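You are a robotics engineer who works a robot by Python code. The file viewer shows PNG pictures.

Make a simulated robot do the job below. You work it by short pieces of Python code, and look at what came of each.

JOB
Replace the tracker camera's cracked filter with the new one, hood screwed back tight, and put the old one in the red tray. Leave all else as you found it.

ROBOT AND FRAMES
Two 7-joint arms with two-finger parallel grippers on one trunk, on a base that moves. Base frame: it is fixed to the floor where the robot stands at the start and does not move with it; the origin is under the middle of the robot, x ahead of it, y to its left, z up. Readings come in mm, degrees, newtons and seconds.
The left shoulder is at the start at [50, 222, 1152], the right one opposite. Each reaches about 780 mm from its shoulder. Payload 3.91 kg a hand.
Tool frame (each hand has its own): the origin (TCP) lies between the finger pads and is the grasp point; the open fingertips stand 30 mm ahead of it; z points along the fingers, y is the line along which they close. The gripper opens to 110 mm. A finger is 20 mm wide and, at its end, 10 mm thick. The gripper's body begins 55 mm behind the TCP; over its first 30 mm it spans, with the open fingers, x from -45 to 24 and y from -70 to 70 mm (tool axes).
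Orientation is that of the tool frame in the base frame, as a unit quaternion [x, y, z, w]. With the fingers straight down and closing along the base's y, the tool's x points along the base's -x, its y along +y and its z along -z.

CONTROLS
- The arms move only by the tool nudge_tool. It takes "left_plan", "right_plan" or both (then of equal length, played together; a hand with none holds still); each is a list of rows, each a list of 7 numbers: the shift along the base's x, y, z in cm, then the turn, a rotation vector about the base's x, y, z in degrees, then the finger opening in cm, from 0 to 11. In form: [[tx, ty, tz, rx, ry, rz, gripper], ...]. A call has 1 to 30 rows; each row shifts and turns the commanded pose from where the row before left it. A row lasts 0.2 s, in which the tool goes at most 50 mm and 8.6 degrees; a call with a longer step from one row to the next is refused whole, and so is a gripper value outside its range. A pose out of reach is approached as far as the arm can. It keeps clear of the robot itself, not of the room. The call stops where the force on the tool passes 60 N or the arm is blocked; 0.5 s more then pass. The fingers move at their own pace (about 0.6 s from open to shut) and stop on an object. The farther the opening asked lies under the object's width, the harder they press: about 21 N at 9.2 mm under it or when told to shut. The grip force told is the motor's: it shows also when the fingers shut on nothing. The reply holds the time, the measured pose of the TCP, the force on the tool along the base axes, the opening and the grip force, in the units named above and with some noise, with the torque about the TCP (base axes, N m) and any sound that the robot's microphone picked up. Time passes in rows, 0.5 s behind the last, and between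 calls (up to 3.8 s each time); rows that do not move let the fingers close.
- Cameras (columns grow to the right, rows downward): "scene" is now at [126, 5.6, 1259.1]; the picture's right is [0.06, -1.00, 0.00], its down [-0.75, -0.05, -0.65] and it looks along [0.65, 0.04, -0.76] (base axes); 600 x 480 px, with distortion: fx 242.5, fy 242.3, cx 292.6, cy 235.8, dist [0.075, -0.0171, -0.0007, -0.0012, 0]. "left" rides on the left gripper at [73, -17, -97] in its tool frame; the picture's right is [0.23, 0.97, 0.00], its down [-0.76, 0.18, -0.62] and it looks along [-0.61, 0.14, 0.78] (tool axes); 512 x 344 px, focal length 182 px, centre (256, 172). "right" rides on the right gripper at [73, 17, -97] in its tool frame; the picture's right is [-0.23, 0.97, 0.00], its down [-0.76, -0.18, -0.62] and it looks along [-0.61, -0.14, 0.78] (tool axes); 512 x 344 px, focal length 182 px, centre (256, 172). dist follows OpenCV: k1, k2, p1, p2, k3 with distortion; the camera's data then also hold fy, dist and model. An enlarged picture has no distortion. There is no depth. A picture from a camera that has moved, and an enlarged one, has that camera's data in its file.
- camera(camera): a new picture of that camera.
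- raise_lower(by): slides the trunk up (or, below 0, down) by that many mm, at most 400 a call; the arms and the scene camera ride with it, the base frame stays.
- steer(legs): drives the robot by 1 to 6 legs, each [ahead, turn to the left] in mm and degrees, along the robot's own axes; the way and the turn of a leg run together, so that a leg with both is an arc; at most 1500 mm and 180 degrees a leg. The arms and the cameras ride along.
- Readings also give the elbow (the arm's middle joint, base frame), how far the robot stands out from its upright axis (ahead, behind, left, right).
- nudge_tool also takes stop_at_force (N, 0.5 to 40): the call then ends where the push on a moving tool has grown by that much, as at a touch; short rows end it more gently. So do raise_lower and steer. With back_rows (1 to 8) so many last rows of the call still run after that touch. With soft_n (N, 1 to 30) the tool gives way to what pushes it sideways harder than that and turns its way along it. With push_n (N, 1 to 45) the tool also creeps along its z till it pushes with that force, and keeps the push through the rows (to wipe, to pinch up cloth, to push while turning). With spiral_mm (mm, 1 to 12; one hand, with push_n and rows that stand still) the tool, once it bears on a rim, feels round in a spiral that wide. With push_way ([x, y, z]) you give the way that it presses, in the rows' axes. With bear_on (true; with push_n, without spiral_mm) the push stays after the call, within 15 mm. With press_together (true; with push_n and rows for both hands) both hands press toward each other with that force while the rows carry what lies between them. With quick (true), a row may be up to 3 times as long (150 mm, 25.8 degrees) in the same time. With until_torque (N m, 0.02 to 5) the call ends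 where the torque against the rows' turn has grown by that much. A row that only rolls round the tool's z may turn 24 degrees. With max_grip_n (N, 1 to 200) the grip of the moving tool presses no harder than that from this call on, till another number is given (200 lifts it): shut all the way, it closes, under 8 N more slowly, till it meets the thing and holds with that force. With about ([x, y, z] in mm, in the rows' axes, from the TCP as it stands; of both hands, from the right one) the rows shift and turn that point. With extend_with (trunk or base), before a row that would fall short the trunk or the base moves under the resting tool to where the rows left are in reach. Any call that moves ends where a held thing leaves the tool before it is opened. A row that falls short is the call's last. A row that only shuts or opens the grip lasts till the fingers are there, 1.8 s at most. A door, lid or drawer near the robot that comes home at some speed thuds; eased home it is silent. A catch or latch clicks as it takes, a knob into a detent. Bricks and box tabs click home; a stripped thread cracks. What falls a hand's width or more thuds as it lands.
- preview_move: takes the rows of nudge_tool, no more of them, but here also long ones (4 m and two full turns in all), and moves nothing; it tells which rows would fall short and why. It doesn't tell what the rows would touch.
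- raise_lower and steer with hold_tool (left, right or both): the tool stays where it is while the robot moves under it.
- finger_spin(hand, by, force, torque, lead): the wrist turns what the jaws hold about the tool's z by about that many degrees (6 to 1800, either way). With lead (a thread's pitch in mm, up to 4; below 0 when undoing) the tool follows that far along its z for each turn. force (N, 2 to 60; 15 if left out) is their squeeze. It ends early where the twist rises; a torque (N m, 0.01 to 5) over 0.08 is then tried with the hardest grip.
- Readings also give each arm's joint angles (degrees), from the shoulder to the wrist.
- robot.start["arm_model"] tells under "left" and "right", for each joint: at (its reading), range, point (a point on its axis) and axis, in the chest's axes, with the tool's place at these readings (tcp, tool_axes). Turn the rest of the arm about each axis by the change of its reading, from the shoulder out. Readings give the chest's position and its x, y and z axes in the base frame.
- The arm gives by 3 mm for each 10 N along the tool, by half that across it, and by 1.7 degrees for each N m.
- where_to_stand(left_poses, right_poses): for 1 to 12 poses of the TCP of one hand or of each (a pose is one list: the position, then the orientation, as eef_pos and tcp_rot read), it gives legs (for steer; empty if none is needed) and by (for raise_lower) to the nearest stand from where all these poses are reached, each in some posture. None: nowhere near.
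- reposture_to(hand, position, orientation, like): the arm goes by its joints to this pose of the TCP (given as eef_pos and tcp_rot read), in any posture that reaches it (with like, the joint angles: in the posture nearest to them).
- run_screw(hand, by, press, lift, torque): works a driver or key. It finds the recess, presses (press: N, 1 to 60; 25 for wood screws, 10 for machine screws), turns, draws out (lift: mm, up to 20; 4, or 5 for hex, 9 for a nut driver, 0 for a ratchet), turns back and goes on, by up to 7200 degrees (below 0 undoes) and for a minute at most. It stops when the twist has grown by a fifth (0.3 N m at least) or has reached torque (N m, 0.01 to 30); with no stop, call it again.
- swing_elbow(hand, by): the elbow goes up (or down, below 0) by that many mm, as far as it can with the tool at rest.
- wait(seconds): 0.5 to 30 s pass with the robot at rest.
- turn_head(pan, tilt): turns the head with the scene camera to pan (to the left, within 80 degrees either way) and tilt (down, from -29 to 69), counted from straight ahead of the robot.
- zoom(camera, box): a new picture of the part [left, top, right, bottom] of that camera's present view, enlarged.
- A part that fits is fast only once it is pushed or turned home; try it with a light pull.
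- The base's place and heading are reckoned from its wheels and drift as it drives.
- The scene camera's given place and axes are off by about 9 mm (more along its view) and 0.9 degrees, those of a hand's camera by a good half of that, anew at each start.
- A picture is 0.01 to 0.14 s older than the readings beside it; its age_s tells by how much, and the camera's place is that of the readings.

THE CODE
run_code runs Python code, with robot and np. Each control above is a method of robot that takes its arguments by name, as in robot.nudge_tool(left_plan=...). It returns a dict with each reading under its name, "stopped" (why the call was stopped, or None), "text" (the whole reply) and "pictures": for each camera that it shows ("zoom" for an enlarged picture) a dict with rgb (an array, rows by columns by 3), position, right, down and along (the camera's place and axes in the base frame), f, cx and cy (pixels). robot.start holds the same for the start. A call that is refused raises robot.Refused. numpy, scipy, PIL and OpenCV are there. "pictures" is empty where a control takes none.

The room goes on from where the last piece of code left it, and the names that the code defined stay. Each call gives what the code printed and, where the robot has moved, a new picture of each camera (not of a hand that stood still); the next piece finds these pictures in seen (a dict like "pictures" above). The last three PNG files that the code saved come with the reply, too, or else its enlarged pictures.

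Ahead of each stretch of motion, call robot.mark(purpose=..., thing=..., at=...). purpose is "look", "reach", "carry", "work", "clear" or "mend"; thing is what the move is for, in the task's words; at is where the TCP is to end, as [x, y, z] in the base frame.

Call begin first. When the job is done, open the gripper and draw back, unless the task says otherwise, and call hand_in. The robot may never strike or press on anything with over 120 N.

Request:
begin()

```text
The code runs in /workdir/runs/start0.
time: 0.0
left_eef_pos: [488.3, 167.6, 1081.1]
left_tcp_rot: [-0.001, 1.0, 0.001, 0.0]
left_wrist_force: [-0.6, 0.3, 0.1]
left_wrist_torque: [0.0, -0.01, -0.02]
left_opening: 109.8
left_gripper_force: 0.0
left_joint angles: [101.9, 35.0, -84.9, 85.4, -81.0, 102.6, -128.1]
left_elbow: [299.0, 376.9, 1205.9]
right_eef_pos: [348.1, -203.3, 1144.1]
right_tcp_rot: [0.0, 1.0, 0.0, 0.0]
right_wrist_force: [0.2, -0.1, 0.1]
right_wrist_torque: [-0.02, 0.01, 0.01]
right_opening: 109.9
right_gripper_force: 0.1
right_joint angles: [102.7, 50.9, -67.3, 114.8, -67.2, 115.2, -109.2]
right_elbow: [247.7, -441.3, 1202.9]
trunk travel left (down, up): [-394.0, 89.0]
robot x, y, heading: [4.8, 2.4, -0.1]
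stands out: [536.0, 293.0, 442.0, 509.0]
chest position: [-0.7, 0.2, 1152.1]
chest axes: [[1.0, 0.0, 0.0], [0.0, 1.0, 0.0], [0.0, 0.0, 1.0]]
head pan, tilt: [3.7, 49.1]
at 0 s; pictures: scene, right, left
```

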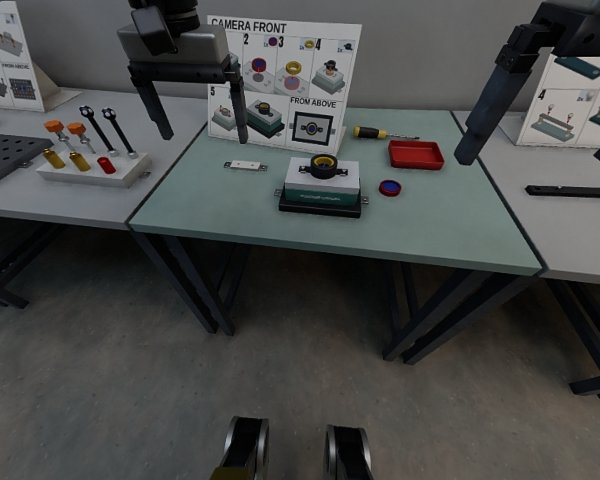

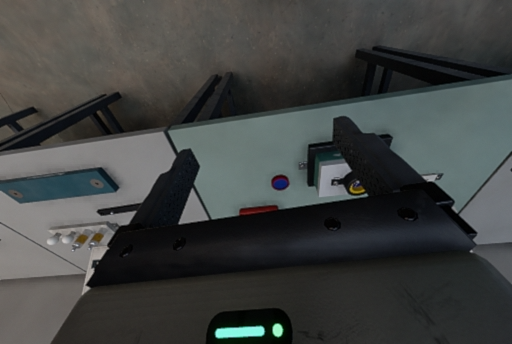

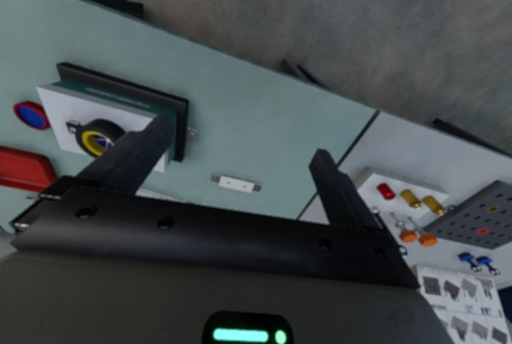

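```python
from PIL import Image
def sv(p,name):
    Image.fromarray(p['rgb']).save(name)
z1=robot.zoom(camera="scene",box=[200,10,370,150])['pictures']['zoom']; sv(z1,'z1.png')
z2=robot.zoom(camera="scene",box=[270,135,370,225])['pictures']['zoom']; sv(z2,'z2.png')
z3=robot.zoom(camera="scene",box=[345,110,455,210])['pictures']['zoom']; sv(z3,'z3.png')
print({k:v for k,v in z1.items() if k!='rgb'}, z1['rgb'].shape)
print(robot.start.keys())
print(robot.start['arm_model'])
```

```text
{'position': array([ 126. ,    5.6, 1259.1]), 'right': array([ 0.0648, -0.9979,  0.    ]), 'down': array([-0.7546, -0.049 , -0.6543]), 'along': array([ 0.6529,  0.0424, -0.7562]), 'f': 871.1, 'cx': 325.8, 'cy': 776.7, 'age_s': 0.038} (479, 600, 3)
dict_keys(['stopped', 'text', 'time', 'left_eef_pos', 'left_tcp_rot', 'left_wrist_force', 'left_wrist_torque', 'left_opening', 'left_gripper_force', 'left_joint angles', 'left_elbow', 'right_eef_pos', 'right_tcp_rot', 'right_wrist_force', 'right_wrist_torque', 'right_opening', 'right_gripper_force', 'right_joint angles', 'right_elbow', 'trunk travel left (down, up)', 'robot x, y, heading', 'stands out', 'chest position', 'chest axes', 'head pan, tilt', 'pictures', 'arm_model'])
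{'left': {'at': [101.92, 34.97, -84.91, 85.41, -81.01, 102.56, -128.1], 'range': [[-66.0, 170.0], [-23.0, 147.0], [-147.0, 147.0], [2.0, 144.0], [-164.0, 164.0], [-115.0, 115.0], [-172.0, 172.0]], 'point': [[50.0, 157.8, 0.0], [50.0, 222.2, 0.0], [121.6, 273.4, 15.1], [299.4, 376.5, 54.4], [370.1, 318.5, 77.5], [488.1, 168.1, 120.2], [488.1, 168.1, 65.2]], 'axis': [[0.0, -1.0, 0.0], [-0.2065, 0.0, 0.9785], [-0.8018, -0.5732, -0.1692], [0.2554, -0.0728, -0.9641], [-0.6027, 0.7678, -0.2176], [0.7866, 0.6174, -0.0003], [0.0001, 0.0003, 1.0]], 'slides': [False, False, False, False, False, False, False], 'tcp': [488.1, 168.1, -69.8], 'tool_axes': [[-1.0, -0.0004, 0.0001], [-0.0004, 1.0, -0.0003], [-0.0001, -0.0003, -1.0]]}, 'right': {'at': [102.73, 50.86, -67.35, 114.83, -67.24, 115.16, -109.2], 'range': [[-66.0, 170.0], [-23.0, 147.0], [-147.0, 147.0], [2.0, 144.0], [-164.0, 164.0], [-115.0, 115.0], [-172.0, 172.0]], 'point': [[50.0, -157.8, 0.0], [50.0, -222.2, 0.0], [105.0, -291.5, 12.4], [245.5, -441.4, 52.1], [289.3, -371.8, 98.3], [347.7, -204.5, 181.7], [347.7, -204.5, 126.7]], 'axis': [[0.0, -1.0, 0.0], [0.2204, 0.0, -0.9754], [0.6158, -0.7756, 0.1391], [-0.4947, -0.2432, 0.8343], [0.2979, 0.8544, 0.4257], [-0.9442, 0.3294, -0.0002], [0.0004, 0.0004, -1.0]], 'slides': [False, False, False, False, False, False, False], 'tcp': [347.7, -204.4, -8.3], 'tool_axes': [[-1.0, 0.0005, -0.0004], [0.0005, 1.0, 0.0004], [0.0004, 0.0004, -1.0]]}}
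at 0 s; pictures: z1.png, z2.png, z3.png
```

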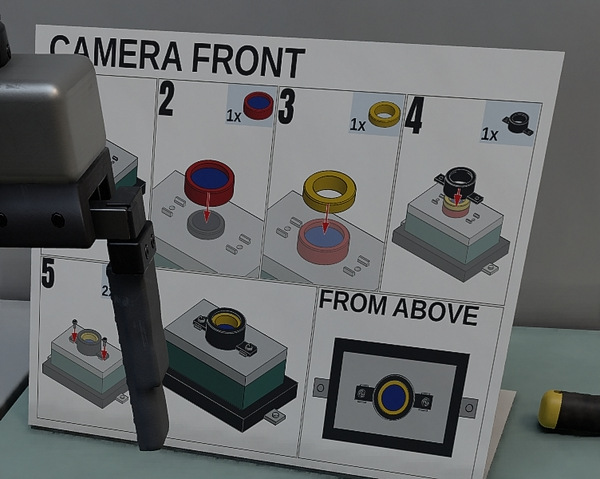

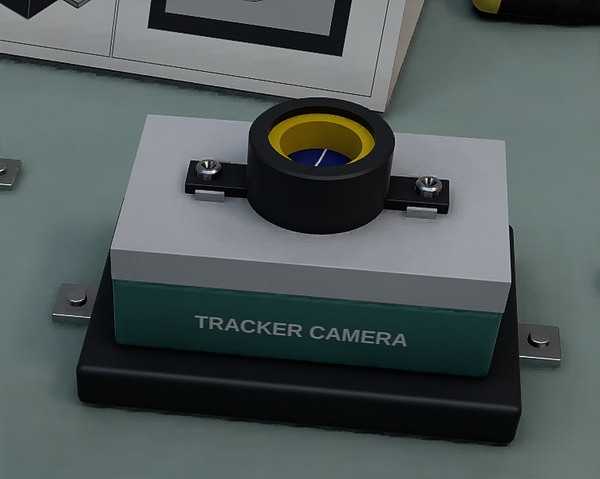

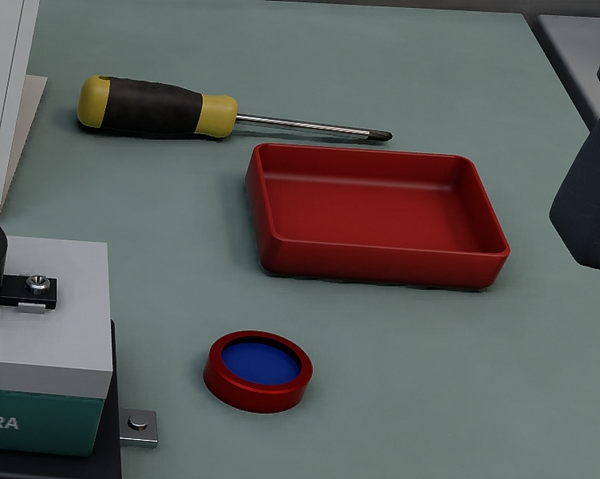

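```python
z1=robot.zoom(camera="scene",box=[215,145,275,185])['pictures']['zoom']; sv(z1,'z1.png')
z2=robot.zoom(camera="scene",box=[294,145,354,190])['pictures']['zoom']; sv(z2,'z2.png')
z3=robot.zoom(camera="scene",box=[205,78,295,145])['pictures']['zoom']; sv(z3,'z3.png')
```

```text
at 0 s; pictures: z1.png, z2.png, z3.png
```

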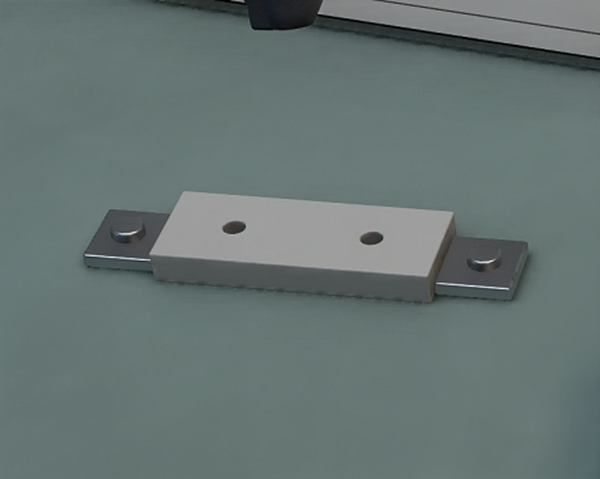

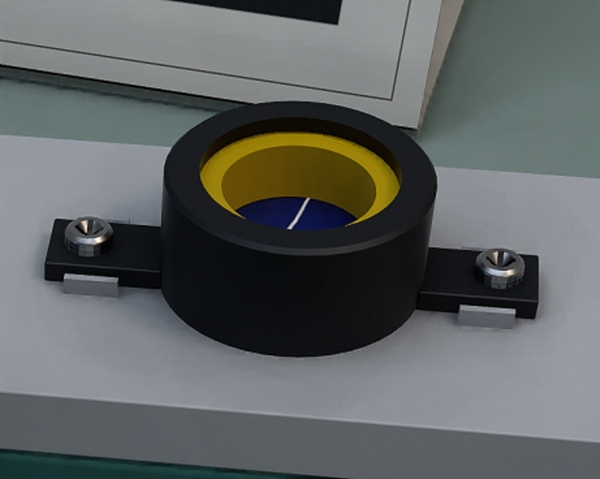

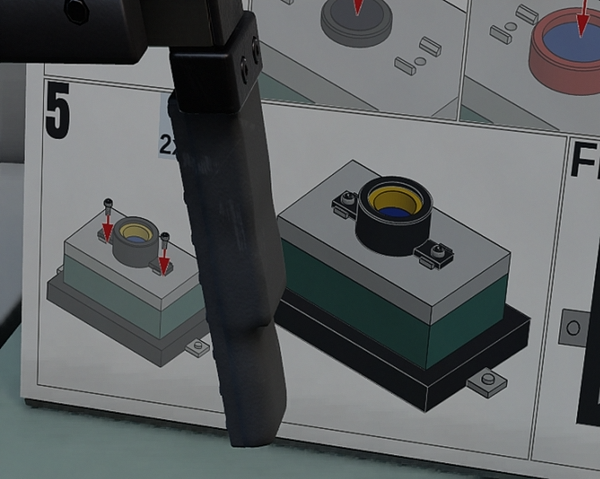

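```python
z4=robot.zoom(camera="left",box=[195,160,280,210])['pictures']['zoom']; sv(z4,'z4.png')
z5=robot.zoom(camera="left",box=[0,55,200,190])['pictures']['zoom']; sv(z5,'z5.png')
z6=robot.zoom(camera="right",box=[230,120,450,230])['pictures']['zoom']; sv(z6,'z6.png')
```

```text
at 0 s; pictures: z4.png, z5.png, z6.png
```

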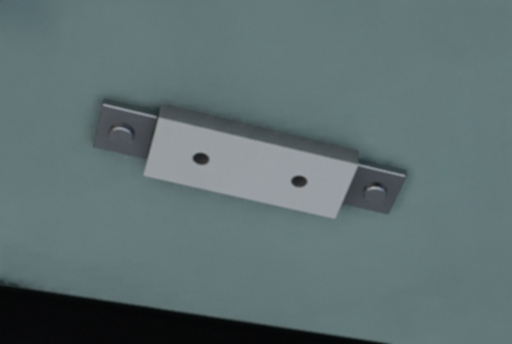

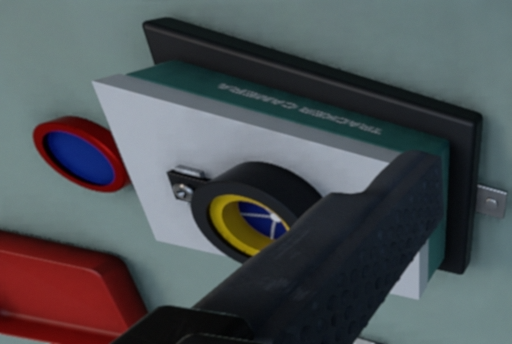

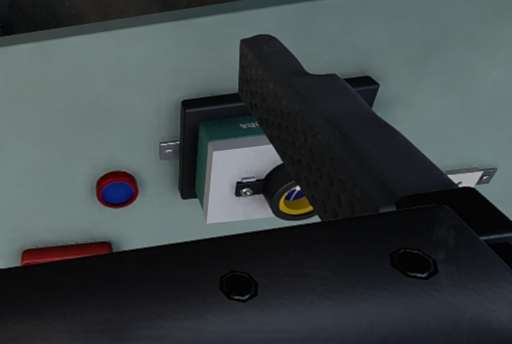

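```python
import cv2
from scipy.spatial.transform import Rotation as R
np.set_printoptions(precision=2,suppress=True,linewidth=160)
def ray(p,u,v):
    d=np.array(p['right'])*(u-p['cx'])/p['f']+np.array(p['down'])*(v-p['cy'])/p.get('fy',p['f'])+np.array(p['along'])
    return np.array(p['position'],float), d/np.linalg.norm(d)
def tri(*rs):
    A=np.zeros((3,3));b=np.zeros(3)
    for o,d in rs:
        M=np.eye(3)-np.outer(d,d);A+=M;b+=M@o
    x=np.linalg.solve(A,b)
    return x,[round(float(np.linalg.norm(np.cross(x-o,d))),1) for o,d in rs]
def onz(p,u,v,z):
    o,d=ray(p,u,v);return o+d*(z-o[2])/d[2]
def proj(p,X):
    d=np.array(X,float)-p['position'];z=d@p['along']
    return np.array([p['cx']+p['f']*(d@p['right'])/z,p['cy']+p['f']*(d@p['down'])/z])
print('hole L',tri(ray(z1,233.5,227.5),ray(z4,299,181.5)))
print('hole R',tri(ray(z1,371.5,238.5),ray(z4,201,158.5)))
print('screw R',tri(ray(z2,500,262),ray(z5,181,192),ray(z6,246,191)))
print('screw R',tri(ray(z2,500,262),ray(z5,181,192)))
print('screw R',tri(ray(z6,246,191),ray(z5,181,192)))
for z in (z1,z2,z4,z5,z6): print({k:v for k,v in z.items() if k!='rgb'})
S0={'z1':z1,'z2':z2,'z4':z4,'z5':z5,'z6':z6}
z7=robot.zoom(camera="scene",box=[345,110,455,210])['pictures']['zoom']
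print('filter',tri(ray(z7,260,360),ray(z5,76,156),ray(z6,117,191)))
```

```text
hole L (array([681.51, 185.97, 893.97]), [1.3, 1.3])
hole R (array([681.72, 150.14, 891.35]), [2.1, 2.1])
screw R (array([582.02, -75.25, 946.94]), [7.0, 2.1, 6.4])
screw R (array([583.16, -74.02, 950.37]), [4.0, 4.0])
screw R (array([582.36, -75.51, 941.45]), [2.7, 2.7])
{'position': array([ 126. ,    5.6, 1259.1]), 'right': array([ 0.06, -1.  ,  0.  ]), 'down': array([-0.75, -0.05, -0.65]), 'along': array([ 0.65,  0.04, -0.76]), 'f': 2452.8, 'cx': 775.6, 'cy': 947.9, 'age_s': 0.038}
{'position': array([ 126. ,    5.6, 1259.1]), 'right': array([ 0.06, -1.  ,  0.  ]), 'down': array([-0.75, -0.05, -0.65]), 'along': array([ 0.65,  0.04, -0.76]), 'f': 2440.1, 'cx': -14.1, 'cy': 920.4, 'age_s': 0.038}
{'position': array([ 415.7,  150.3, 1178.5]), 'right': array([-0.23,  0.97, -0.  ]), 'down': array([0.76, 0.18, 0.62]), 'along': array([ 0.61,  0.14, -0.78]), 'f': 1096.7, 'cx': 367.4, 'cy': 93.7, 'age_s': 0.039}
{'position': array([ 415.7,  150.3, 1178.5]), 'right': array([-0.23,  0.97, -0.  ]), 'down': array([0.76, 0.18, 0.62]), 'along': array([ 0.61,  0.14, -0.78]), 'f': 463.9, 'cx': 652.3, 'cy': 298.1, 'age_s': 0.039}
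{'position': array([ 274.9, -186.5, 1240.2]), 'right': array([0.23, 0.97, 0.  ]), 'down': array([ 0.76, -0.18,  0.62]), 'along': array([ 0.61, -0.14, -0.78]), 'f': 423.7, 'cx': 60.5, 'cy': 165.0, 'age_s': 0.018}
filter (array([ 615.49, -196.82,  882.2 ]), [8.8, 3.4, 7.6])
at 0 s; pictures: 011_zoom.png
```

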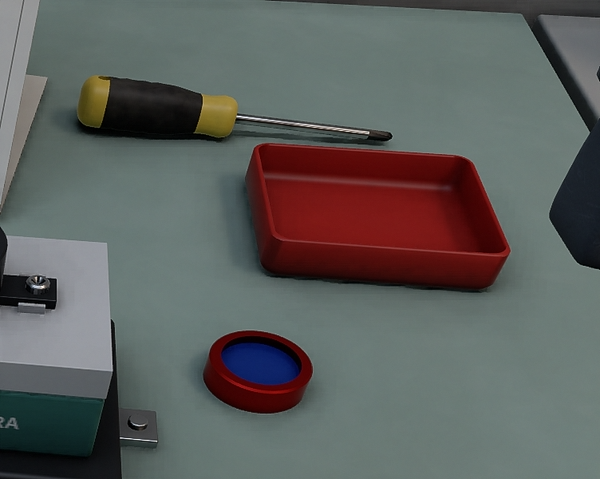

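```python
sc=robot.camera(camera="scene")['pictures']['scene']
print({k:v for k,v in sc.items() if k!='rgb'})
zA=robot.zoom(camera="scene",box=[110,10,560,370])['pictures']['zoom']; sv(zA,'zA.png')
zB=robot.zoom(camera="scene",box=[345,105,430,160])['pictures']['zoom']; sv(zB,'zB.png')
zC=robot.zoom(camera="scene",box=[240,25,360,105])['pictures']['zoom']; sv(zC,'zC.png')
for n,uv in dict(hend=(79,101),hfront=(237,117),tip=(392,136)).items(): print(n,onz(z7,*uv,892))
for n,uv in dict(a=(257,144),b=(468,156),c=(510,255),d=(269,238)).items(): print(n,onz(z7,*uv,902))
```

```text
{'position': array([ 126. ,    5.6, 1259.1]), 'right': array([ 0.06, -1.  ,  0.  ]), 'down': array([-0.75, -0.05, -0.65]), 'along': array([ 0.65,  0.04, -0.76]), 'f': 242.5, 'cx': 292.6, 'cy': 235.8, 'fy': 242.3, 'dist': array([ 0.07, -0.02, -0.  , -0.  ,  0.  ]), 'model': 'radial', 'age_s': 0.038}
hend [ 881.9  -133.38  892.  ]
hfront [ 867.04 -231.54  892.  ]
tip [ 848.76 -323.34  892.  ]
a [ 814.02 -231.    902.  ]
b [ 807.8  -352.91  902.  ]
c [ 703.21 -343.15  902.  ]
d [ 711.47 -217.86  902.  ]
at 0 s; pictures: zA.png, zB.png, zC.png
```

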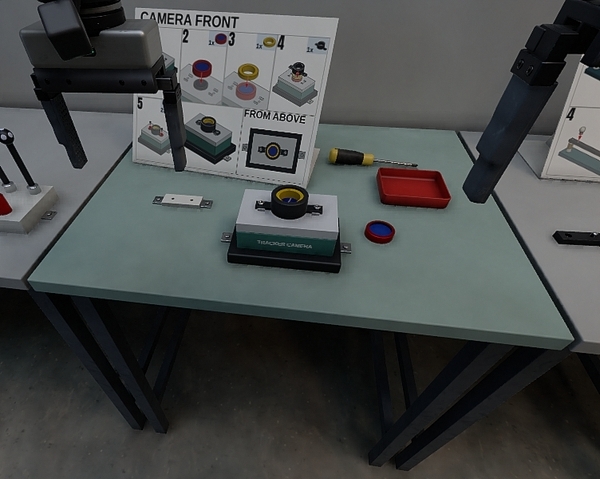

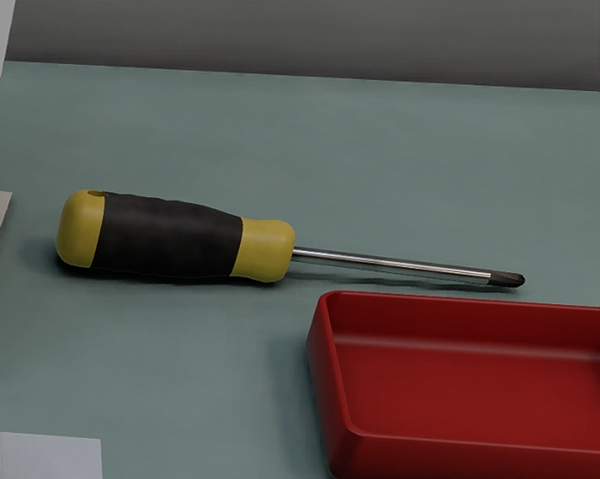

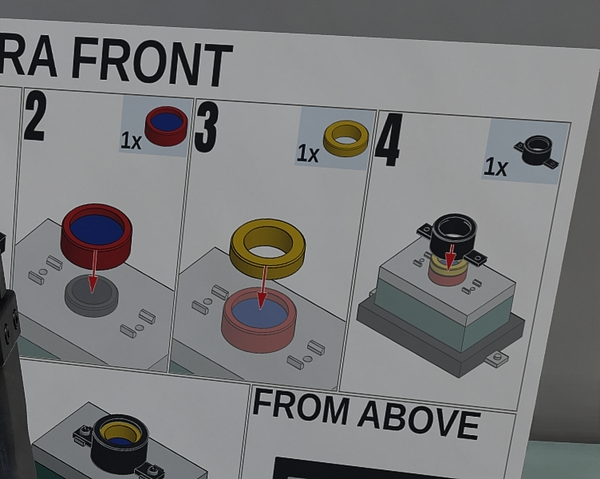

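```python
for n,uv in dict(fl=(28,281),fr=(574,341),br=(455,130),cardBL=(133,161),cardBR=(306,184),foot=(320,149),baseL=(228,262),baseR=(339,273)).items(): print(n,onz(zA,*uv,877))
# card top: intersect with y of bottom corners
for n,uv,y in (('TR',(338,17),-75),('TL',(135,8),295)):
    o,d=ray(zA,*uv);print(n,[o+d*(x-o[0])/d[0] for x in (800,850,900)])
print(robot.where_to_stand(right_poses=[[870,-210,905,0,1,0,0],[585,-75,1125,0,1,0,0],[585,-10,1125,0,1,0,0]],left_poses=[[585,-75,1125,0,1,0,0],[585,-75,970,0,1,0,0],[682,170,920,0,1,0,0]]))
```

```text
fl [466.6  372.49 877.  ]
fr [ 405.83 -420.1   877.  ]
br [1075.21 -485.61  877.  ]
cardBL [855.35 317.88 877.  ]
cardBR [781.13 -78.12 877.  ]
foot [ 943.56 -120.26  877.  ]
baseL [530.2   63.07 877.  ]
baseR [ 516.19 -117.54  877.  ]
TR [array([ 800.  ,  -91.94, 1150.46]), array([ 850.  ,  -99.18, 1142.4 ]), array([ 900.  , -106.41, 1134.34])]
TL [array([ 800.  ,  225.16, 1158.09]), array([ 850.  ,  241.45, 1150.6 ]), array([ 900.  ,  257.74, 1143.1 ])]
{'stopped': None, 'text': 'legs: [[300.0, 0.0]]\nby: 0.0', 'legs': [[300.0, 0.0]], 'by': 0.0, 'pictures': {}}
at 0 s; pictures: scene
```

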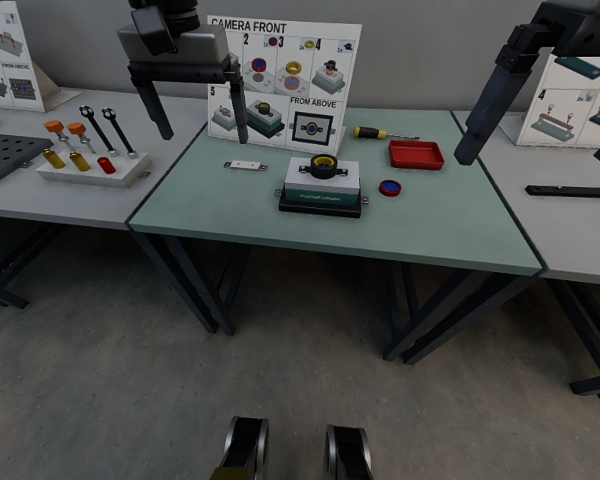

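```python
from scipy.optimize import least_squares
AM=robot.start['arm_model']
def fk(h,q):
    m=AM[h];T=np.eye(4);pts=[]
    for i in range(7):
        a=np.array(m['axis'][i]);a/=np.linalg.norm(a);p=np.array(m['point'][i])
        pts.append((T@np.r_[p,1])[:3])
        Rm=R.from_rotvec(a*np.radians(q[i]-m['at'][i])).as_matrix()
        Ti=np.eye(4);Ti[:3,:3]=Rm;Ti[:3,3]=p-Rm@p;T=T@Ti
    return (T@np.r_[m['tcp'],1])[:3],T[:3,:3]@np.array(m['tool_axes']).T,pts
def ik(h,p,Rm,chest,q0=None):
    m=AM[h];rg=np.array(m['range']);q0=np.clip(np.array(q0 if q0 is not None else m['at'],float),rg[:,0]+1,rg[:,1]-1)
    def f(q):
        P,Q,_=fk(h,q)
        return np.r_[P+chest-p,R.from_matrix(Q@Rm.T).as_rotvec()*300,(q-q0)*0.01]
    s=least_squares(f,q0,bounds=(rg[:,0],rg[:,1]))
    return s.x,np.linalg.norm(s.fun[:6]),fk(h,s.x)[2][3]+chest
def down(yaw):  # yaw = heading of tool x
    x=np.array([np.cos(np.radians(yaw)),np.sin(np.radians(yaw)),0]);z=np.array([0,0,-1.]);return np.c_[x,np.cross(z,x),z]
def rx(a): return R.from_euler('x',a,degrees=True).as_matrix()
poses=[('right',[869,-218,908],down(80)),('right',[620,-60,1090],rx(45)@down(90)),('right',[583,-75,980],down(85)),('right',[682,186,925],down(85)),('right',[760,-285,930],down(85)),
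('left',[620,-15,1113],rx(-45)@down(180)),('left',[583,-75,1115],down(180)),('left',[590,14,1140],down(180))]
for dx,dz in ((270,0),(280,60),(300,60)):
    print(dx,dz)
    for h,p,Q in poses:
        q,e,el=ik(h,np.array(p,float),Q,np.array([dx,0,1152+dz]));print(' ',h,p,q.round(0),round(e,1),el.round(0))
```

```text
270 0
  right [869, -218, 908] [ 83.  23. -87.  48. -95.  86. -55.] 0.0 [ 600. -320. 1119.]
  right [620, -60, 1090] [ 89.  54. -74. 124. -66.  61. -21.] 0.0 [ 510. -452. 1156.]
  right [583, -75, 980] [ 86.  32. -82. 126. -89.  97.   9.] 0.0 [ 583. -362. 1135.]
  right [682, 186, 925] [ 84. -23. -90.  51. -96.  88. -11.] 1.4 [ 585.  -87. 1125.]
  right [760, -285, 930] [ 80.  52. -82.  89. -96.  90. -48.] 0.0 [ 518. -443. 1121.]
  left [620, -15, 1113] [ 89.  37. -70. 119. -75.  63. -97.] 0.0 [ 568.  388. 1157.]
  left [583, -75, 1115] [111.   2. -81.  95. -68.  97. -84.] 0.0 [ 597.  210. 1263.]
  left [590, 14, 1140] [114.  18. -80. 106. -63. 100. -88.] 0.0 [ 582.  297. 1273.]
280 60
  right [869, -218, 908] [ 77.  23. -87.  48. -97.  80. -55.] 0.0 [ 604. -321. 1150.]
  right [620, -60, 1090] [ 79.  56. -75. 128. -75.  56. -22.] 0.0 [ 510. -458. 1182.]
  right [583, -75, 980] [  71.   31.  -81.  127. -103.   99.    8.] 0.0 [ 581. -361. 1129.]
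  right [682, 186, 925] [  75.  -23.  -90.   51. -105.   86.  -10.] 1.8 [ 587.  -87. 1141.]
  right [760, -285, 930] [  73.   52.  -83.   89. -100.   83.  -47.] 0.0 [ 522. -444. 1157.]
  left [620, -15, 1113] [ 82.  39. -73. 124. -84.  58. -97.] 0.0 [ 570.  396. 1182.]
  left [583, -75, 1115] [104.   2. -85. 102. -75.  93. -79.] 0.0 [ 619.  211. 1286.]
  left [590, 14, 1140] [107.  19. -83. 114. -70.  95. -83.] 0.0 [ 604.  301. 1299.]
300 60
  right [869, -218, 908] [ 76.  28. -86.  58. -99.  81. -50.] 0.0 [ 614. -345. 1147.]
  right [620, -60, 1090] [ 78.  58. -74. 133. -77.  55. -19.] 0.0 [ 523. -463. 1182.]
  right [583, -75, 980] [  70.   31.  -81.  131. -104.  100.   12.] 0.0 [ 600. -359. 1123.]
  right [682, 186, 925] [  76.  -22.  -93.   56. -102.   85.   -6.] 0.0 [ 610.  -92. 1145.]
  right [760, -285, 930] [  73.   55.  -83.   95. -101.   83.  -45.] 0.0 [ 529. -454. 1158.]
  left [620, -15, 1113] [ 81.  40. -73. 128. -86.  58. -93.] 0.0 [ 589.  399. 1181.]
  left [583, -75, 1115] [105.   1. -84. 105. -74.  92. -75.] 0.0 [ 637.  208. 1290.]
  left [590, 14, 1140] [108.  19. -83. 117. -68.  93. -80.] 0.0 [ 623.  300. 1305.]
at 0 s; pictures: none, as the robot has not moved
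```

```python
S0.update(z7=z7,zA=zA,zB=zB)
robot.mark(purpose="reach",thing="screwdriver",at=[645,-160,1144])
r=robot.steer(legs=[[280,4]])
print(r['text'])
```

```text
time: 2.2
left_eef_pos: [757.0, 211.9, 1081.5]
left_tcp_rot: [-0.035, 0.999, 0.0, 0.0]
left_wrist_force: [-0.3, -0.1, -1.0]
left_wrist_torque: [-0.01, 0.03, 0.0]
left_opening: 109.8
left_gripper_force: 0.0
left_joint angles: [101.9, 35.0, -84.9, 85.4, -81.0, 102.6, -128.1]
left_elbow: [552.7, 406.6, 1207.1]
right_eef_pos: [642.6, -168.6, 1143.7]
right_tcp_rot: [-0.035, 0.999, 0.0, 0.0]
right_wrist_force: [0.6, -0.6, -0.1]
right_wrist_torque: [-0.04, -0.01, -0.02]
right_opening: 109.9
right_gripper_force: 0.0
right_joint angles: [102.7, 50.8, -67.3, 114.8, -67.2, 115.2, -109.2]
right_elbow: [560.0, -410.1, 1199.6]
trunk travel left (down, up): [-394.0, 89.0]
robot x, y, heading: [278.3, 8.5, 4.0]
stands out: [536.0, 293.0, 441.0, 509.0]
chest position: [282.9, 11.1, 1151.3]
chest axes: [[0.9976, 0.0697, -0.0004], [-0.0697, 0.9976, 0.0], [0.0004, 0.0001, 1.0]]
head pan, tilt: [3.7, 49.1]
at 2 s; pictures: scene, right, left
```

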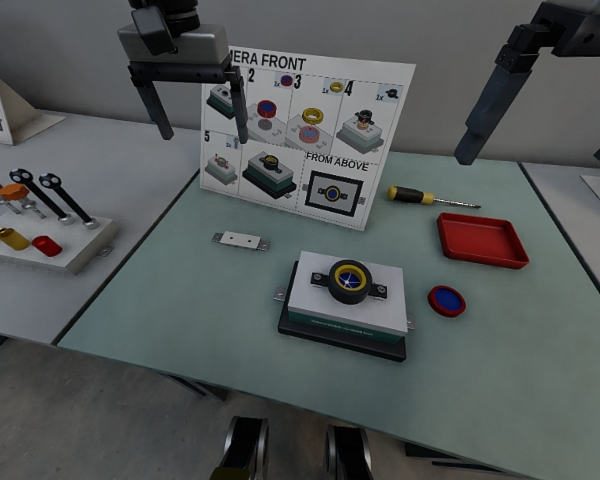

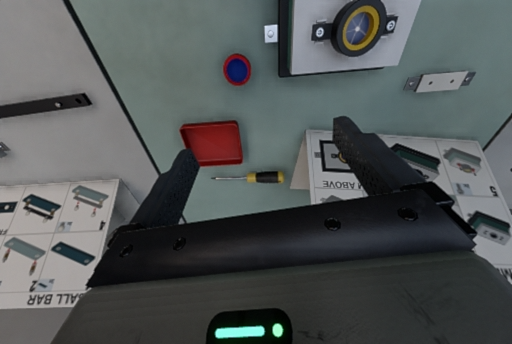

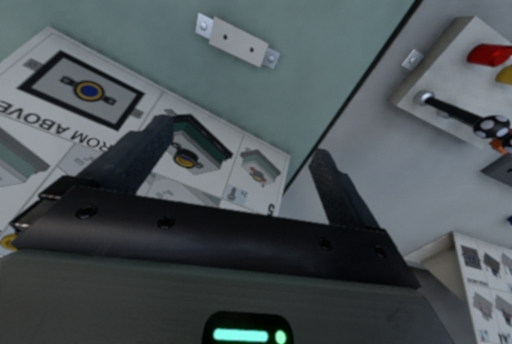

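```python
last=r
PIC={}
def pose(h,rr=None):
    rr=rr or last
    return np.array(rr[h+'_eef_pos'],float),R.from_quat(rr[h+'_tcp_rot']).as_matrix()
def Z(name,cam,box,save=True):
    p=robot.zoom(camera=cam,box=[int(round(b)) for b in box])['pictures']['zoom'];p['cam']=cam
    p['L']=pose('left');p['R']=pose('right');PIC[name]=p
    if save: sv(p,name+'.png')
    return p
Z('s1a','scene',[305,250,395,315]);Z('s1b','scene',[205,215,280,270]);Z('s1c','scene',[380,160,490,240])
```

```text
at 2 s; pictures: s1a.png, s1b.png, s1c.png
```

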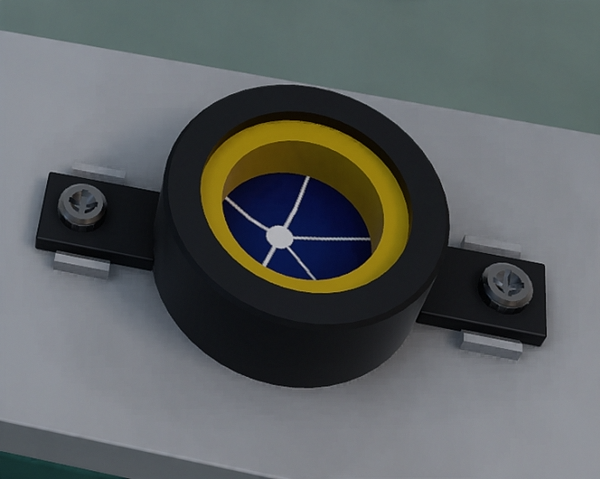

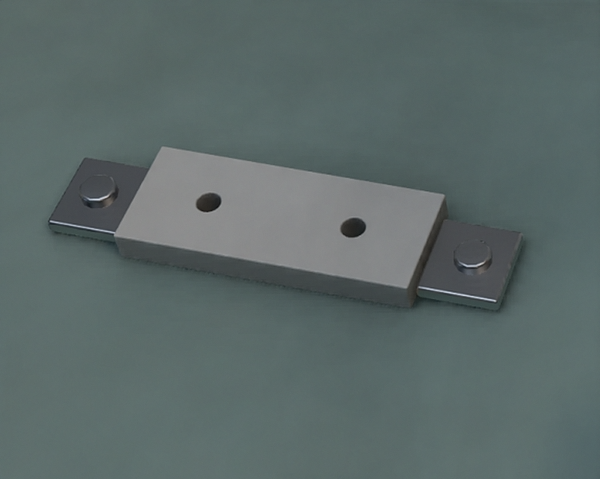

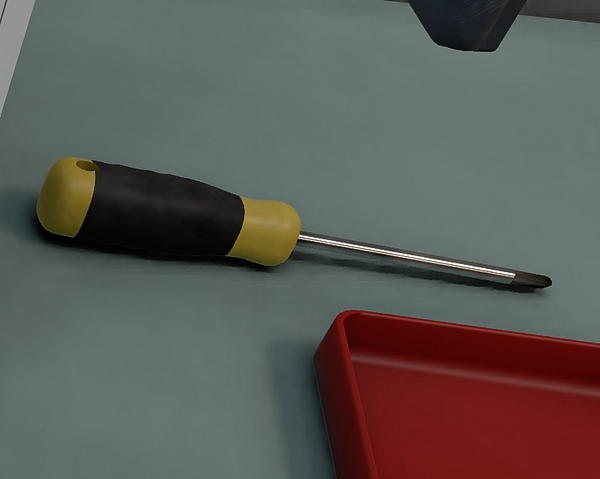

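```python
Z('r1a','right',[305,0,405,67]);Z('r1b','right',[398,55,482,111]);Z('r1c','right',[205,150,295,210])
```

```text
at 2 s; pictures: r1a.png, r1b.png, r1c.png
```

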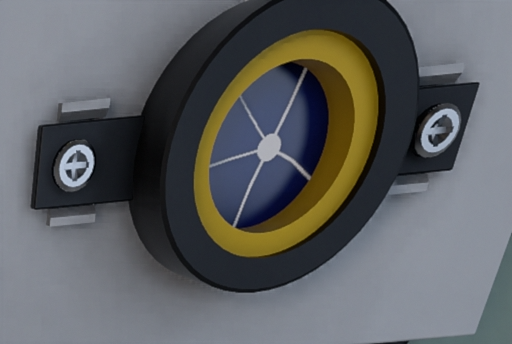

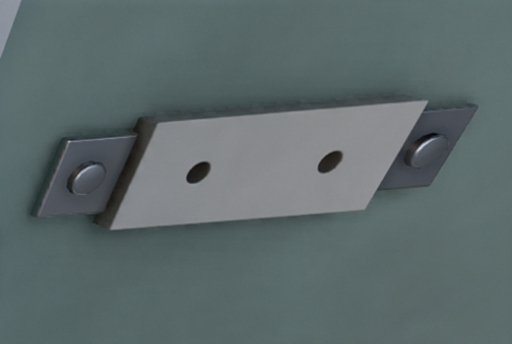

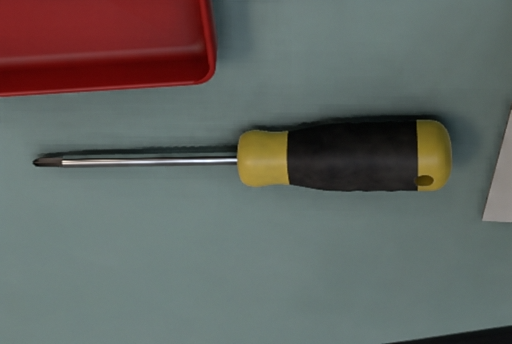

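```python
Z('l1b','left',[190,10,286,74]);Z('s1d','scene',[270,220,480,380]);Z('r1d','right',[215,0,435,147])
```

```text
at 2 s; pictures: l1b.png, s1d.png, r1d.png
```

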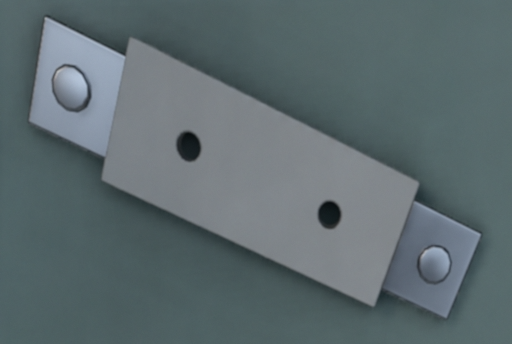

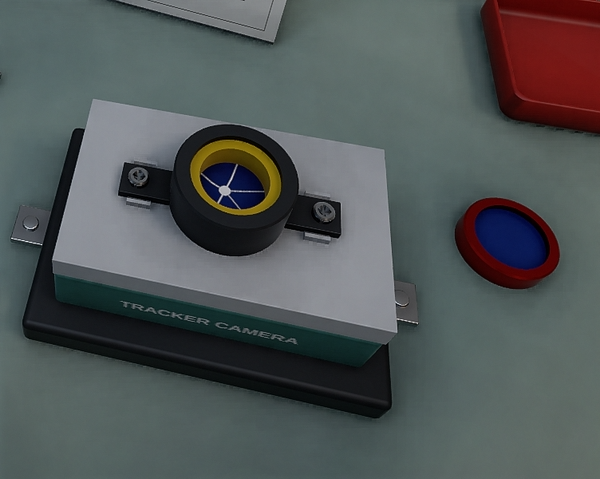

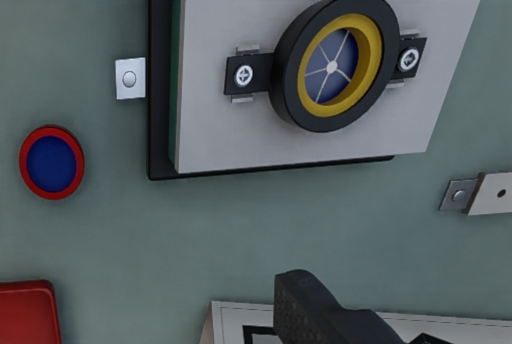

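```python
for k,c in dict(z1='scene',z2='scene',z4='left',z5='left',z6='right',z7='scene',zB='scene').items():
    S0[k]['cam']=c;S0[k]['stand0']=True;PIC[k]=S0[k]
OBS=[]
def ob(pic,sig=1.5,**kw):
    for k,uv in kw.items(): OBS.append((pic,k,uv,sig))
ob('z1',hL=(233.5,227.5),hR=(371.5,238.5),bFL=(184,191.5),bFR=(455,211),bNL=(150,255),bNR=(430,276.5))
ob('z4',hL=(299,181.5),hR=(201,158.5),bFL=(336,218.5),bFR=(143.5,175.5),bNL=(358,165),bNR=(158,117))
ob('z2',2.5,sR=(500,261),sL=(88,229))
ob('z5',sR=(181,192),nf=(76,156),pNR=(92,81),pFR=(157,240),pFL=(419,299))
ob('z6',sR=(246,191),nf=(117,191),pNR=(213,141),pFR=(207,223))
ob('z7',nf=(260,360),pFR=(107,243),pNR=(112,371))
ob('zB',2.5,tip=(525,280),neck=(294,254))
ob('s1a',sL=(81,202),sR=(508.5,283.5),crack=(279.5,236.5),eRF=(545,264),eRN=(546,337),eLF=(50,172),eLN=(36,238))
ob('s1b',hL=(208.5,202),hR=(353,228),bFL=(162,146.5),bFR=(445,194.5),bNL=(115,236),bNR=(410,289.5))
ob('s1c',2.5,tip=(552,282),neck=(300,238))
ob('s1d',pFL=(93,99),pFR=(385,150),pNL=(52,260),pNR=(397,331),nf=(512,238))
ob('r1a',sL=(440,131),sR=(76,166),crack=(269,147.5),eRN=(40,125),eRF=(34,208),eLN=(480,82),eLF=(452,170))
ob('r1b',hL=(330,161.5),hR=(198.5,172.5),bFL=(365,209.5),bFR=(110,230),bNL=(428,100),bNR=(158,122))
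ob('r1c',2.5,tip=(32,162),neck=(238,158.5))
ob('l1b',hL=(329,214.5),hR=(188.5,146),bFL=(374,307),bFR=(102,180),bNL=(418,183),bNR=(129,38))
ob('r1d',pFR=(178,173),pFL=(426,152),nf=(51,163))
LEVEL=[['hL','hR','bFL','bFR','bNL','bNR'],['pFL','pFR','pNL','pNR'],['sL','sR'],['eRF','eRN','eLF','eLN']]
CAL={c:np.zeros(6) for c in ('scene','left','right')};ODO=np.zeros(3);LM={}
HANDLM={}  # landmark -> 'L'/'R' if fixed in a tool frame
PRIOR=[]   # (landmark, axis, value, sigma)
def cor(p,cal=None,odo=None):
    c=(cal or CAL)[p['cam']];odo=ODO if odo is None else odo
    M=np.c_[p['right'],p['down'],p['along']]
    pos=np.array(p['position'])+M@c[:3];M=M@R.from_rotvec(np.radians(c[3:])).as_matrix()
    if p.get('stand0'):
        Q=R.from_euler('z',odo[2],degrees=True).as_matrix();pos=Q@pos+[odo[0],odo[1],0];M=Q@M
    q=dict(p);q.update(position=pos,right=M[:,0],down=M[:,1],along=M[:,2]);return q
def C(n): return cor(PIC[n])
def BA(verbose=True):
    global ODO
    names=sorted({o[1] for o in OBS})
    for n in names:
        if n not in LM: LM[n]=tri(*[ray(C(o[0]),*o[2]) for o in OBS if o[1]==n])[0]
    cams=['scene','left','right'];pics=sorted({o[0] for o in OBS})
    x0=np.r_[np.concatenate([CAL[c] for c in cams]),ODO,np.concatenate([LM[n] for n in names])]
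    def un(x): return {c:x[6*i:6*i+6] for i,c in enumerate(cams)},x[18:21],{n:x[21+3*i:24+3*i] for i,n in enumerate(names)}
    def f(x):
        cal,odo,lm=un(x);P={k:cor(PIC[k],cal,odo) for k in pics};res=[]
        for pic,n,uv,s in OBS:
            X=lm[n]
            if n in HANDLM: t,Q=PIC[pic][HANDLM[n]];X=t+Q@X
            res+=list((proj(P[pic],X)-uv)/s)
        res+=list(cal['scene']/[4,4,7,.55,.55,.55])+list(cal['left']/[2.5,2.5,4,.33,.33,.33])+list(cal['right']/[2.5,2.5,4,.33,.33,.33])+list(odo/[6,6,.5])
        for g in LEVEL:
            zz=np.array([lm[n][2] for n in g]);res+=list((zz-zz.mean())/0.15)
        for n,a,v,s in PRIOR: res.append((lm[n][a]-v)/s)
        return np.array(res)
    s=least_squares(f,x0,loss='soft_l1')
    cal,ODO,lm=un(s.x);CAL.update(cal);LM.update(lm)
    sd=un(np.sqrt(np.diag(np.linalg.pinv(s.jac.T@s.jac))))
    if verbose:
        for c in cams: print(c,CAL[c],sd[0][c])
        print('odo',ODO)
        for n in names: print(n,LM[n],sd[2][n])
        e=s.fun[:2*len(OBS)].reshape(-1,2);print('rms',np.sqrt((e**2).mean()),[(o[0],o[1],ee.round(1)) for o,ee in zip(OBS,e) if np.abs(ee).max()>1.8])
BA()
```

```text
scene [ 3.56  2.86  7.68 -0.32 -0.43  0.25] [2.25 2.37 3.14 0.09 0.22 0.2 ]
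left [ 1.14  0.93 -0.67 -0.28  0.16 -0.07] [2.52 2.23 3.16 0.22 0.25 0.21]
right [-0.06  0.14 -1.   -0.55 -0.22  0.11] [2.34 2.03 2.98 0.24 0.23 0.21]
odo [ 3.74  3.63 -0.29]
bFL [730.21 211.62 867.81] [2.95 3.04 4.48]
bFR [723.62 134.12 867.85] [2.85 2.53 4.48]
bNL [699.39 213.96 867.81] [2.81 3.04 4.48]
bNR [692.71 136.35 867.82] [2.72 2.52 4.48]
crack [596.05 -28.38 942.08] [2.38 2.01 3.89]
eLF [609.02  21.55 936.95] [2.39 2.04 3.89]
eLN [591.77  23.15 936.97] [2.38 2.05 3.89]
eRF [599.64 -85.39 936.97] [2.41 2.15 3.89]
eRN [582.46 -83.94 936.94] [2.41 2.15 3.89]
hL [713.12 193.62 867.85] [2.85 2.9  4.48]
hR [709.69 154.73 867.85] [2.8  2.64 4.48]
neck [ 882.14 -235.64  871.39] [5.67 3.94 5.45]
nf [ 627.35 -200.41  873.75] [2.69 2.99 4.64]
pFL [650.92  42.51 931.99] [2.53 2.14 3.97]
pFR [ 637.69 -113.12  931.98] [2.54 2.34 3.97]
pNL [553.8   50.95 931.98] [2.54 2.22 3.97]
pNR [ 541.15 -104.46  931.98] [2.52 2.28 3.97]
sL [599.8   14.07 940.81] [2.37 2.02 3.86]
sR [591.87 -76.02 940.83] [2.39 2.1  3.86]
tip [ 874.56 -334.03  865.35] [5.51 4.95 5.43]
rms 0.8158286755766999 [('z6', 'nf', array([-0.1,  2.2])), ('z6', 'pNR', array([-0.4,  8.1]))]
at 2 s; pictures: none, as the robot has not moved
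```

```python
OBS[:]=[o for o in OBS if (o[0],o[1])!=('z6','pNR')]
BA(False)
zA['cam']='scene';zA['stand0']=True;PIC['zA']=zA
Z('s1e','scene',[330,50,560,280])
from scipy.spatial.transform import Slerp
from scipy.interpolate import CubicSpline
def path(h,p1,Q1=None,g=None,via=(),n=None,vmax=40,amax=7.5,p0=None,Q0=None,g0=None,rot_span=(0,1),ease=True):
    P,Q=pose(h)
    if p0 is not None:P=np.array(p0,float)
    if Q0 is not None:Q=Q0
    if Q1 is None:Q1=Q
    pts=[P]+[np.array(v,float) for v in via]+[np.array(p1,float)]
    # rounded polyline
    D=[pts[0]]
    for i in range(1,len(pts)-1):
        a,b,c=pts[i-1:i+2];d=min(np.linalg.norm(b-a)*.5,np.linalg.norm(c-b)*.5,60)
        s=b+(a-b)/np.linalg.norm(a-b)*d;e=b+(c-b)/np.linalg.norm(c-b)*d
        D+=[(1-t)**2*s+2*t*(1-t)*b+t*t*e for t in np.linspace(0,1,15)]
    D=np.array(D+[pts[-1]]);S=np.r_[0,np.cumsum(np.linalg.norm(np.diff(D,axis=0),axis=1)+1e-9)]
    rv=R.from_matrix(Q1@Q.T).as_rotvec()
    def mk(n):
        w=np.ones(n)
        if ease and n>=3:
            w=np.minimum(np.minimum((np.arange(n)+1)/2.0,(n-np.arange(n))/3.0),1)
        s=np.r_[0,np.cumsum(w)]/w.sum()
        X=np.array([np.interp(s*S[-1],S,D[:,k]) for k in range(3)]).T
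        u=np.clip((s-rot_span[0])/(rot_span[1]-rot_span[0]),0,1)
        return np.diff(X,axis=0),np.degrees(np.outer(np.diff(u),rv))
    if n is None:
        n=1
        while True:
            dx,dr=mk(n)
            if np.linalg.norm(dx,axis=1).max()<=vmax and np.linalg.norm(dr,axis=1).max()<=amax:break
            n+=1
    dx,dr=mk(n)
    g=GR[h] if g is None else g
    return [[*map(float,dx[i]/10),*map(float,dr[i]),float(g/10)] for i in range(n)]
GR={'left':110,'right':110}
def show(r,hs=('left','right')):
    print('t',r.get('time'),'stopped:',r['stopped'])
    for h in hs:
        P,Q=pose(h,r);print(h,P,'x',Q[:,0].round(3).tolist(),'z',Q[:,2].round(3).tolist(),'F',r[h+'_wrist_force'],'T',r[h+'_wrist_torque'],'open',r[h+'_opening'],'grip',r[h+'_gripper_force'],'q',r[h+'_joint angles'])
    for l in r['text'].split('\n'):
        if not l.startswith(('left_','right_','time','trunk','robot x','stands','chest','head')):print('  >',l)
def go(left=None,right=None,**kw):
    global last
    a={}
    if left:a['left_plan']=left;GR['left']=left[-1][6]*10
    if right:a['right_plan']=right;GR['right']=right[-1][6]*10
    last=robot.nudge_tool(**a,**kw);show(last,[h for h,x in (('left',left),('right',right)) if x]);return last
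def both(L,Rr):
    n=max(len(path('left',**L)),len(path('right',**Rr)))
    return path('left',n=n,**L),path('right',n=n,**Rr)
ax=LM['neck']-LM['tip'];ax/=np.linalg.norm(ax);yaw=np.degrees(np.arctan2(ax[1],ax[0]));print(LM['neck'],LM['tip'],ax,yaw)
gp=LM['neck']+ax*12
lp,rp=both(dict(p1=[640,60,1190],Q1=rx(-45)@down(180),g=60),dict(p1=[gp[0],gp[1]-5,975],Q1=down(yaw),g=60,via=[[820,-245,1100]],rot_span=(0,.85)))
print(len(lp),robot.preview_move(left_plan=lp,right_plan=rp)['text'])
```

```text
[ 881.58 -235.31  871.91] [ 873.93 -333.48  865.91] [0.08 1.   0.06] 85.54484376784885
17 every row is in reach
at 2 s; pictures: scene, s1e.png
```

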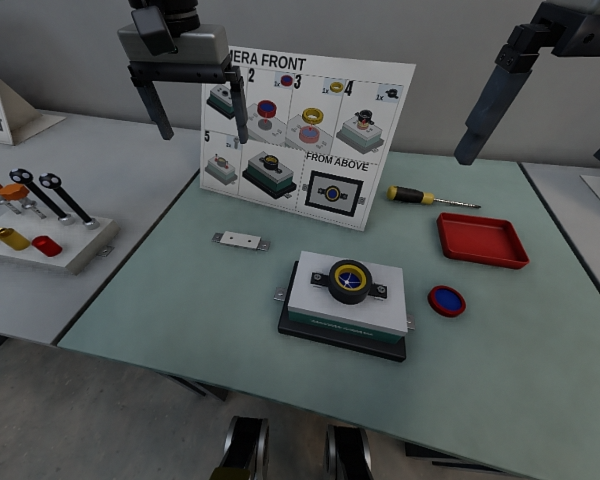

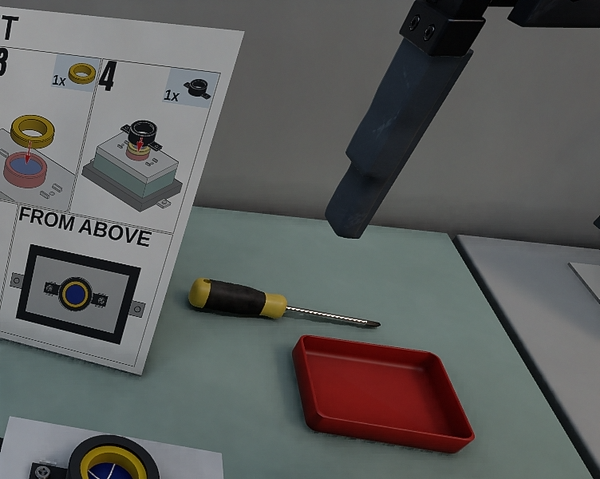

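```python
print('TR',tri(ray(C('zA'),338.5,17),ray(C('s1e'),244.5,31)))
print('BR',tri(ray(C('zA'),306,184),ray(C('s1e'),141,374)))
print('foot',onz(C('r1c'),483,221,860))
print('hend',tri(ray(C('r1c'),453,154),ray(C('s1c'),38,196)))
print('hole',tri(ray(C('r1c'),425,181),ray(C('s1c'),86,165)))
for uv in ((301,336),(436,354),(476,441),(318,417)): print(onz(C('s1e'),*uv,882))
```

```text
TR (array([ 902.56, -108.73, 1121.46]), [0.3, 0.3])
BR (array([752.64, -72.67, 883.93]), [0.9, 0.9])
foot [ 955.16 -120.51  860.  ]
hend (array([ 894.88, -133.92,  872.85]), [0.7, 0.7])
hole (array([ 894.53, -148.44,  890.13]), [0.1, 0.1])
[ 826.69 -234.1   882.  ]
[ 817.25 -357.26  882.  ]
[ 713.43 -348.62  882.  ]
[ 722.69 -223.73  882.  ]
at 2 s; pictures: none, as the robot has not moved
```

```python
lp,rp=both(dict(p1=[640,60,1190],Q1=rx(-45)@down(180),g=60),dict(p1=[882,-230,965],Q1=down(84.5),g=60,via=[[835,-265,1090]],rot_span=(0,.85)))
robot.mark(purpose="reach",thing="screwdriver",at=[883,-223,894])
go(lp,rp,)
```

```text
t 6.3 stopped: None
left [ 640.4   59.3 1191.6] x [-1.0, -0.003, -0.003] z [0.004, -0.707, -0.707] F [0.5, 0.2, 0.0] T [-0.03, 0.04, -0.02] open 59.8 grip 0.1 q [97.7, 40.2, -64.3, 110.0, -59.0, 73.1, -107.5]
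right [ 881.6 -229.6  965.8] x [0.099, 0.995, 0.0] z [0.0, 0.0, -1.0] F [0.2, 0.1, 0.2] T [-0.01, 0.03, -0.03] open 60.4 grip 0.0 q [94.9, 33.9, -99.4, 56.9, -83.0, 86.6, -58.0]
  > left joints allow a turn about the tool's z of: [70.0, -340.0]
  > right joints allow a turn about the tool's z of: [230.0, -110.0]
at 6 s; pictures: scene, right, left
```

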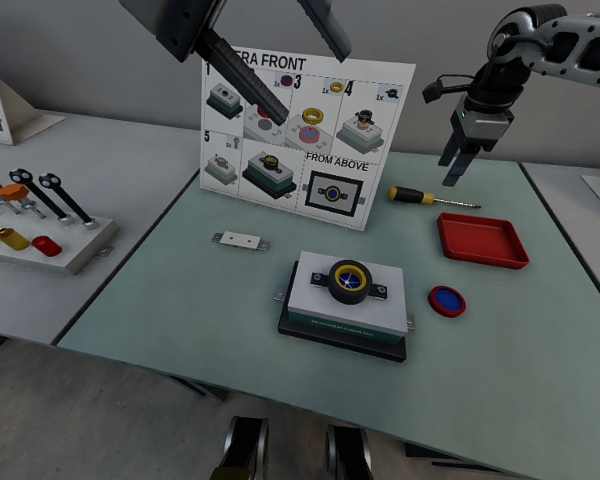

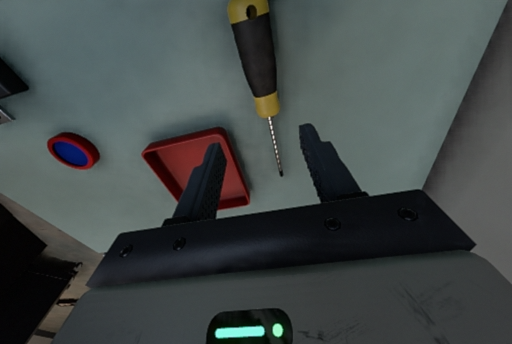

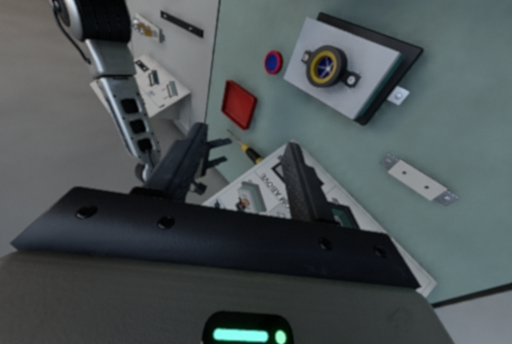

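```python
Z('r2a','right',[210,95,340,182]);Z('r2b','right',[170,0,350,121]);Z('r2c','right',[30,120,120,180])
```

```text
at 6 s; pictures: r2a.png, r2b.png, r2c.png
```

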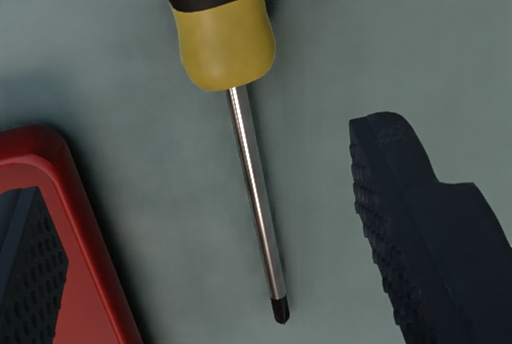

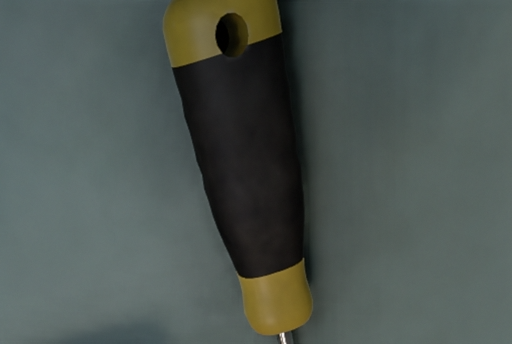

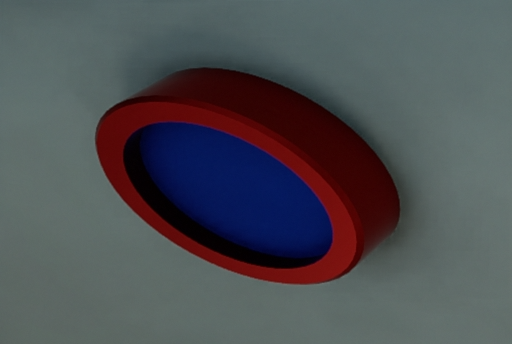

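```python
Z('l2a','left',[286,36,376,96]);Z('l2b','left',[375,150,465,210]);Z('l2c','left',[250,5,430,126])
```

```text
at 6 s; pictures: l2a.png, l2b.png, l2c.png
```

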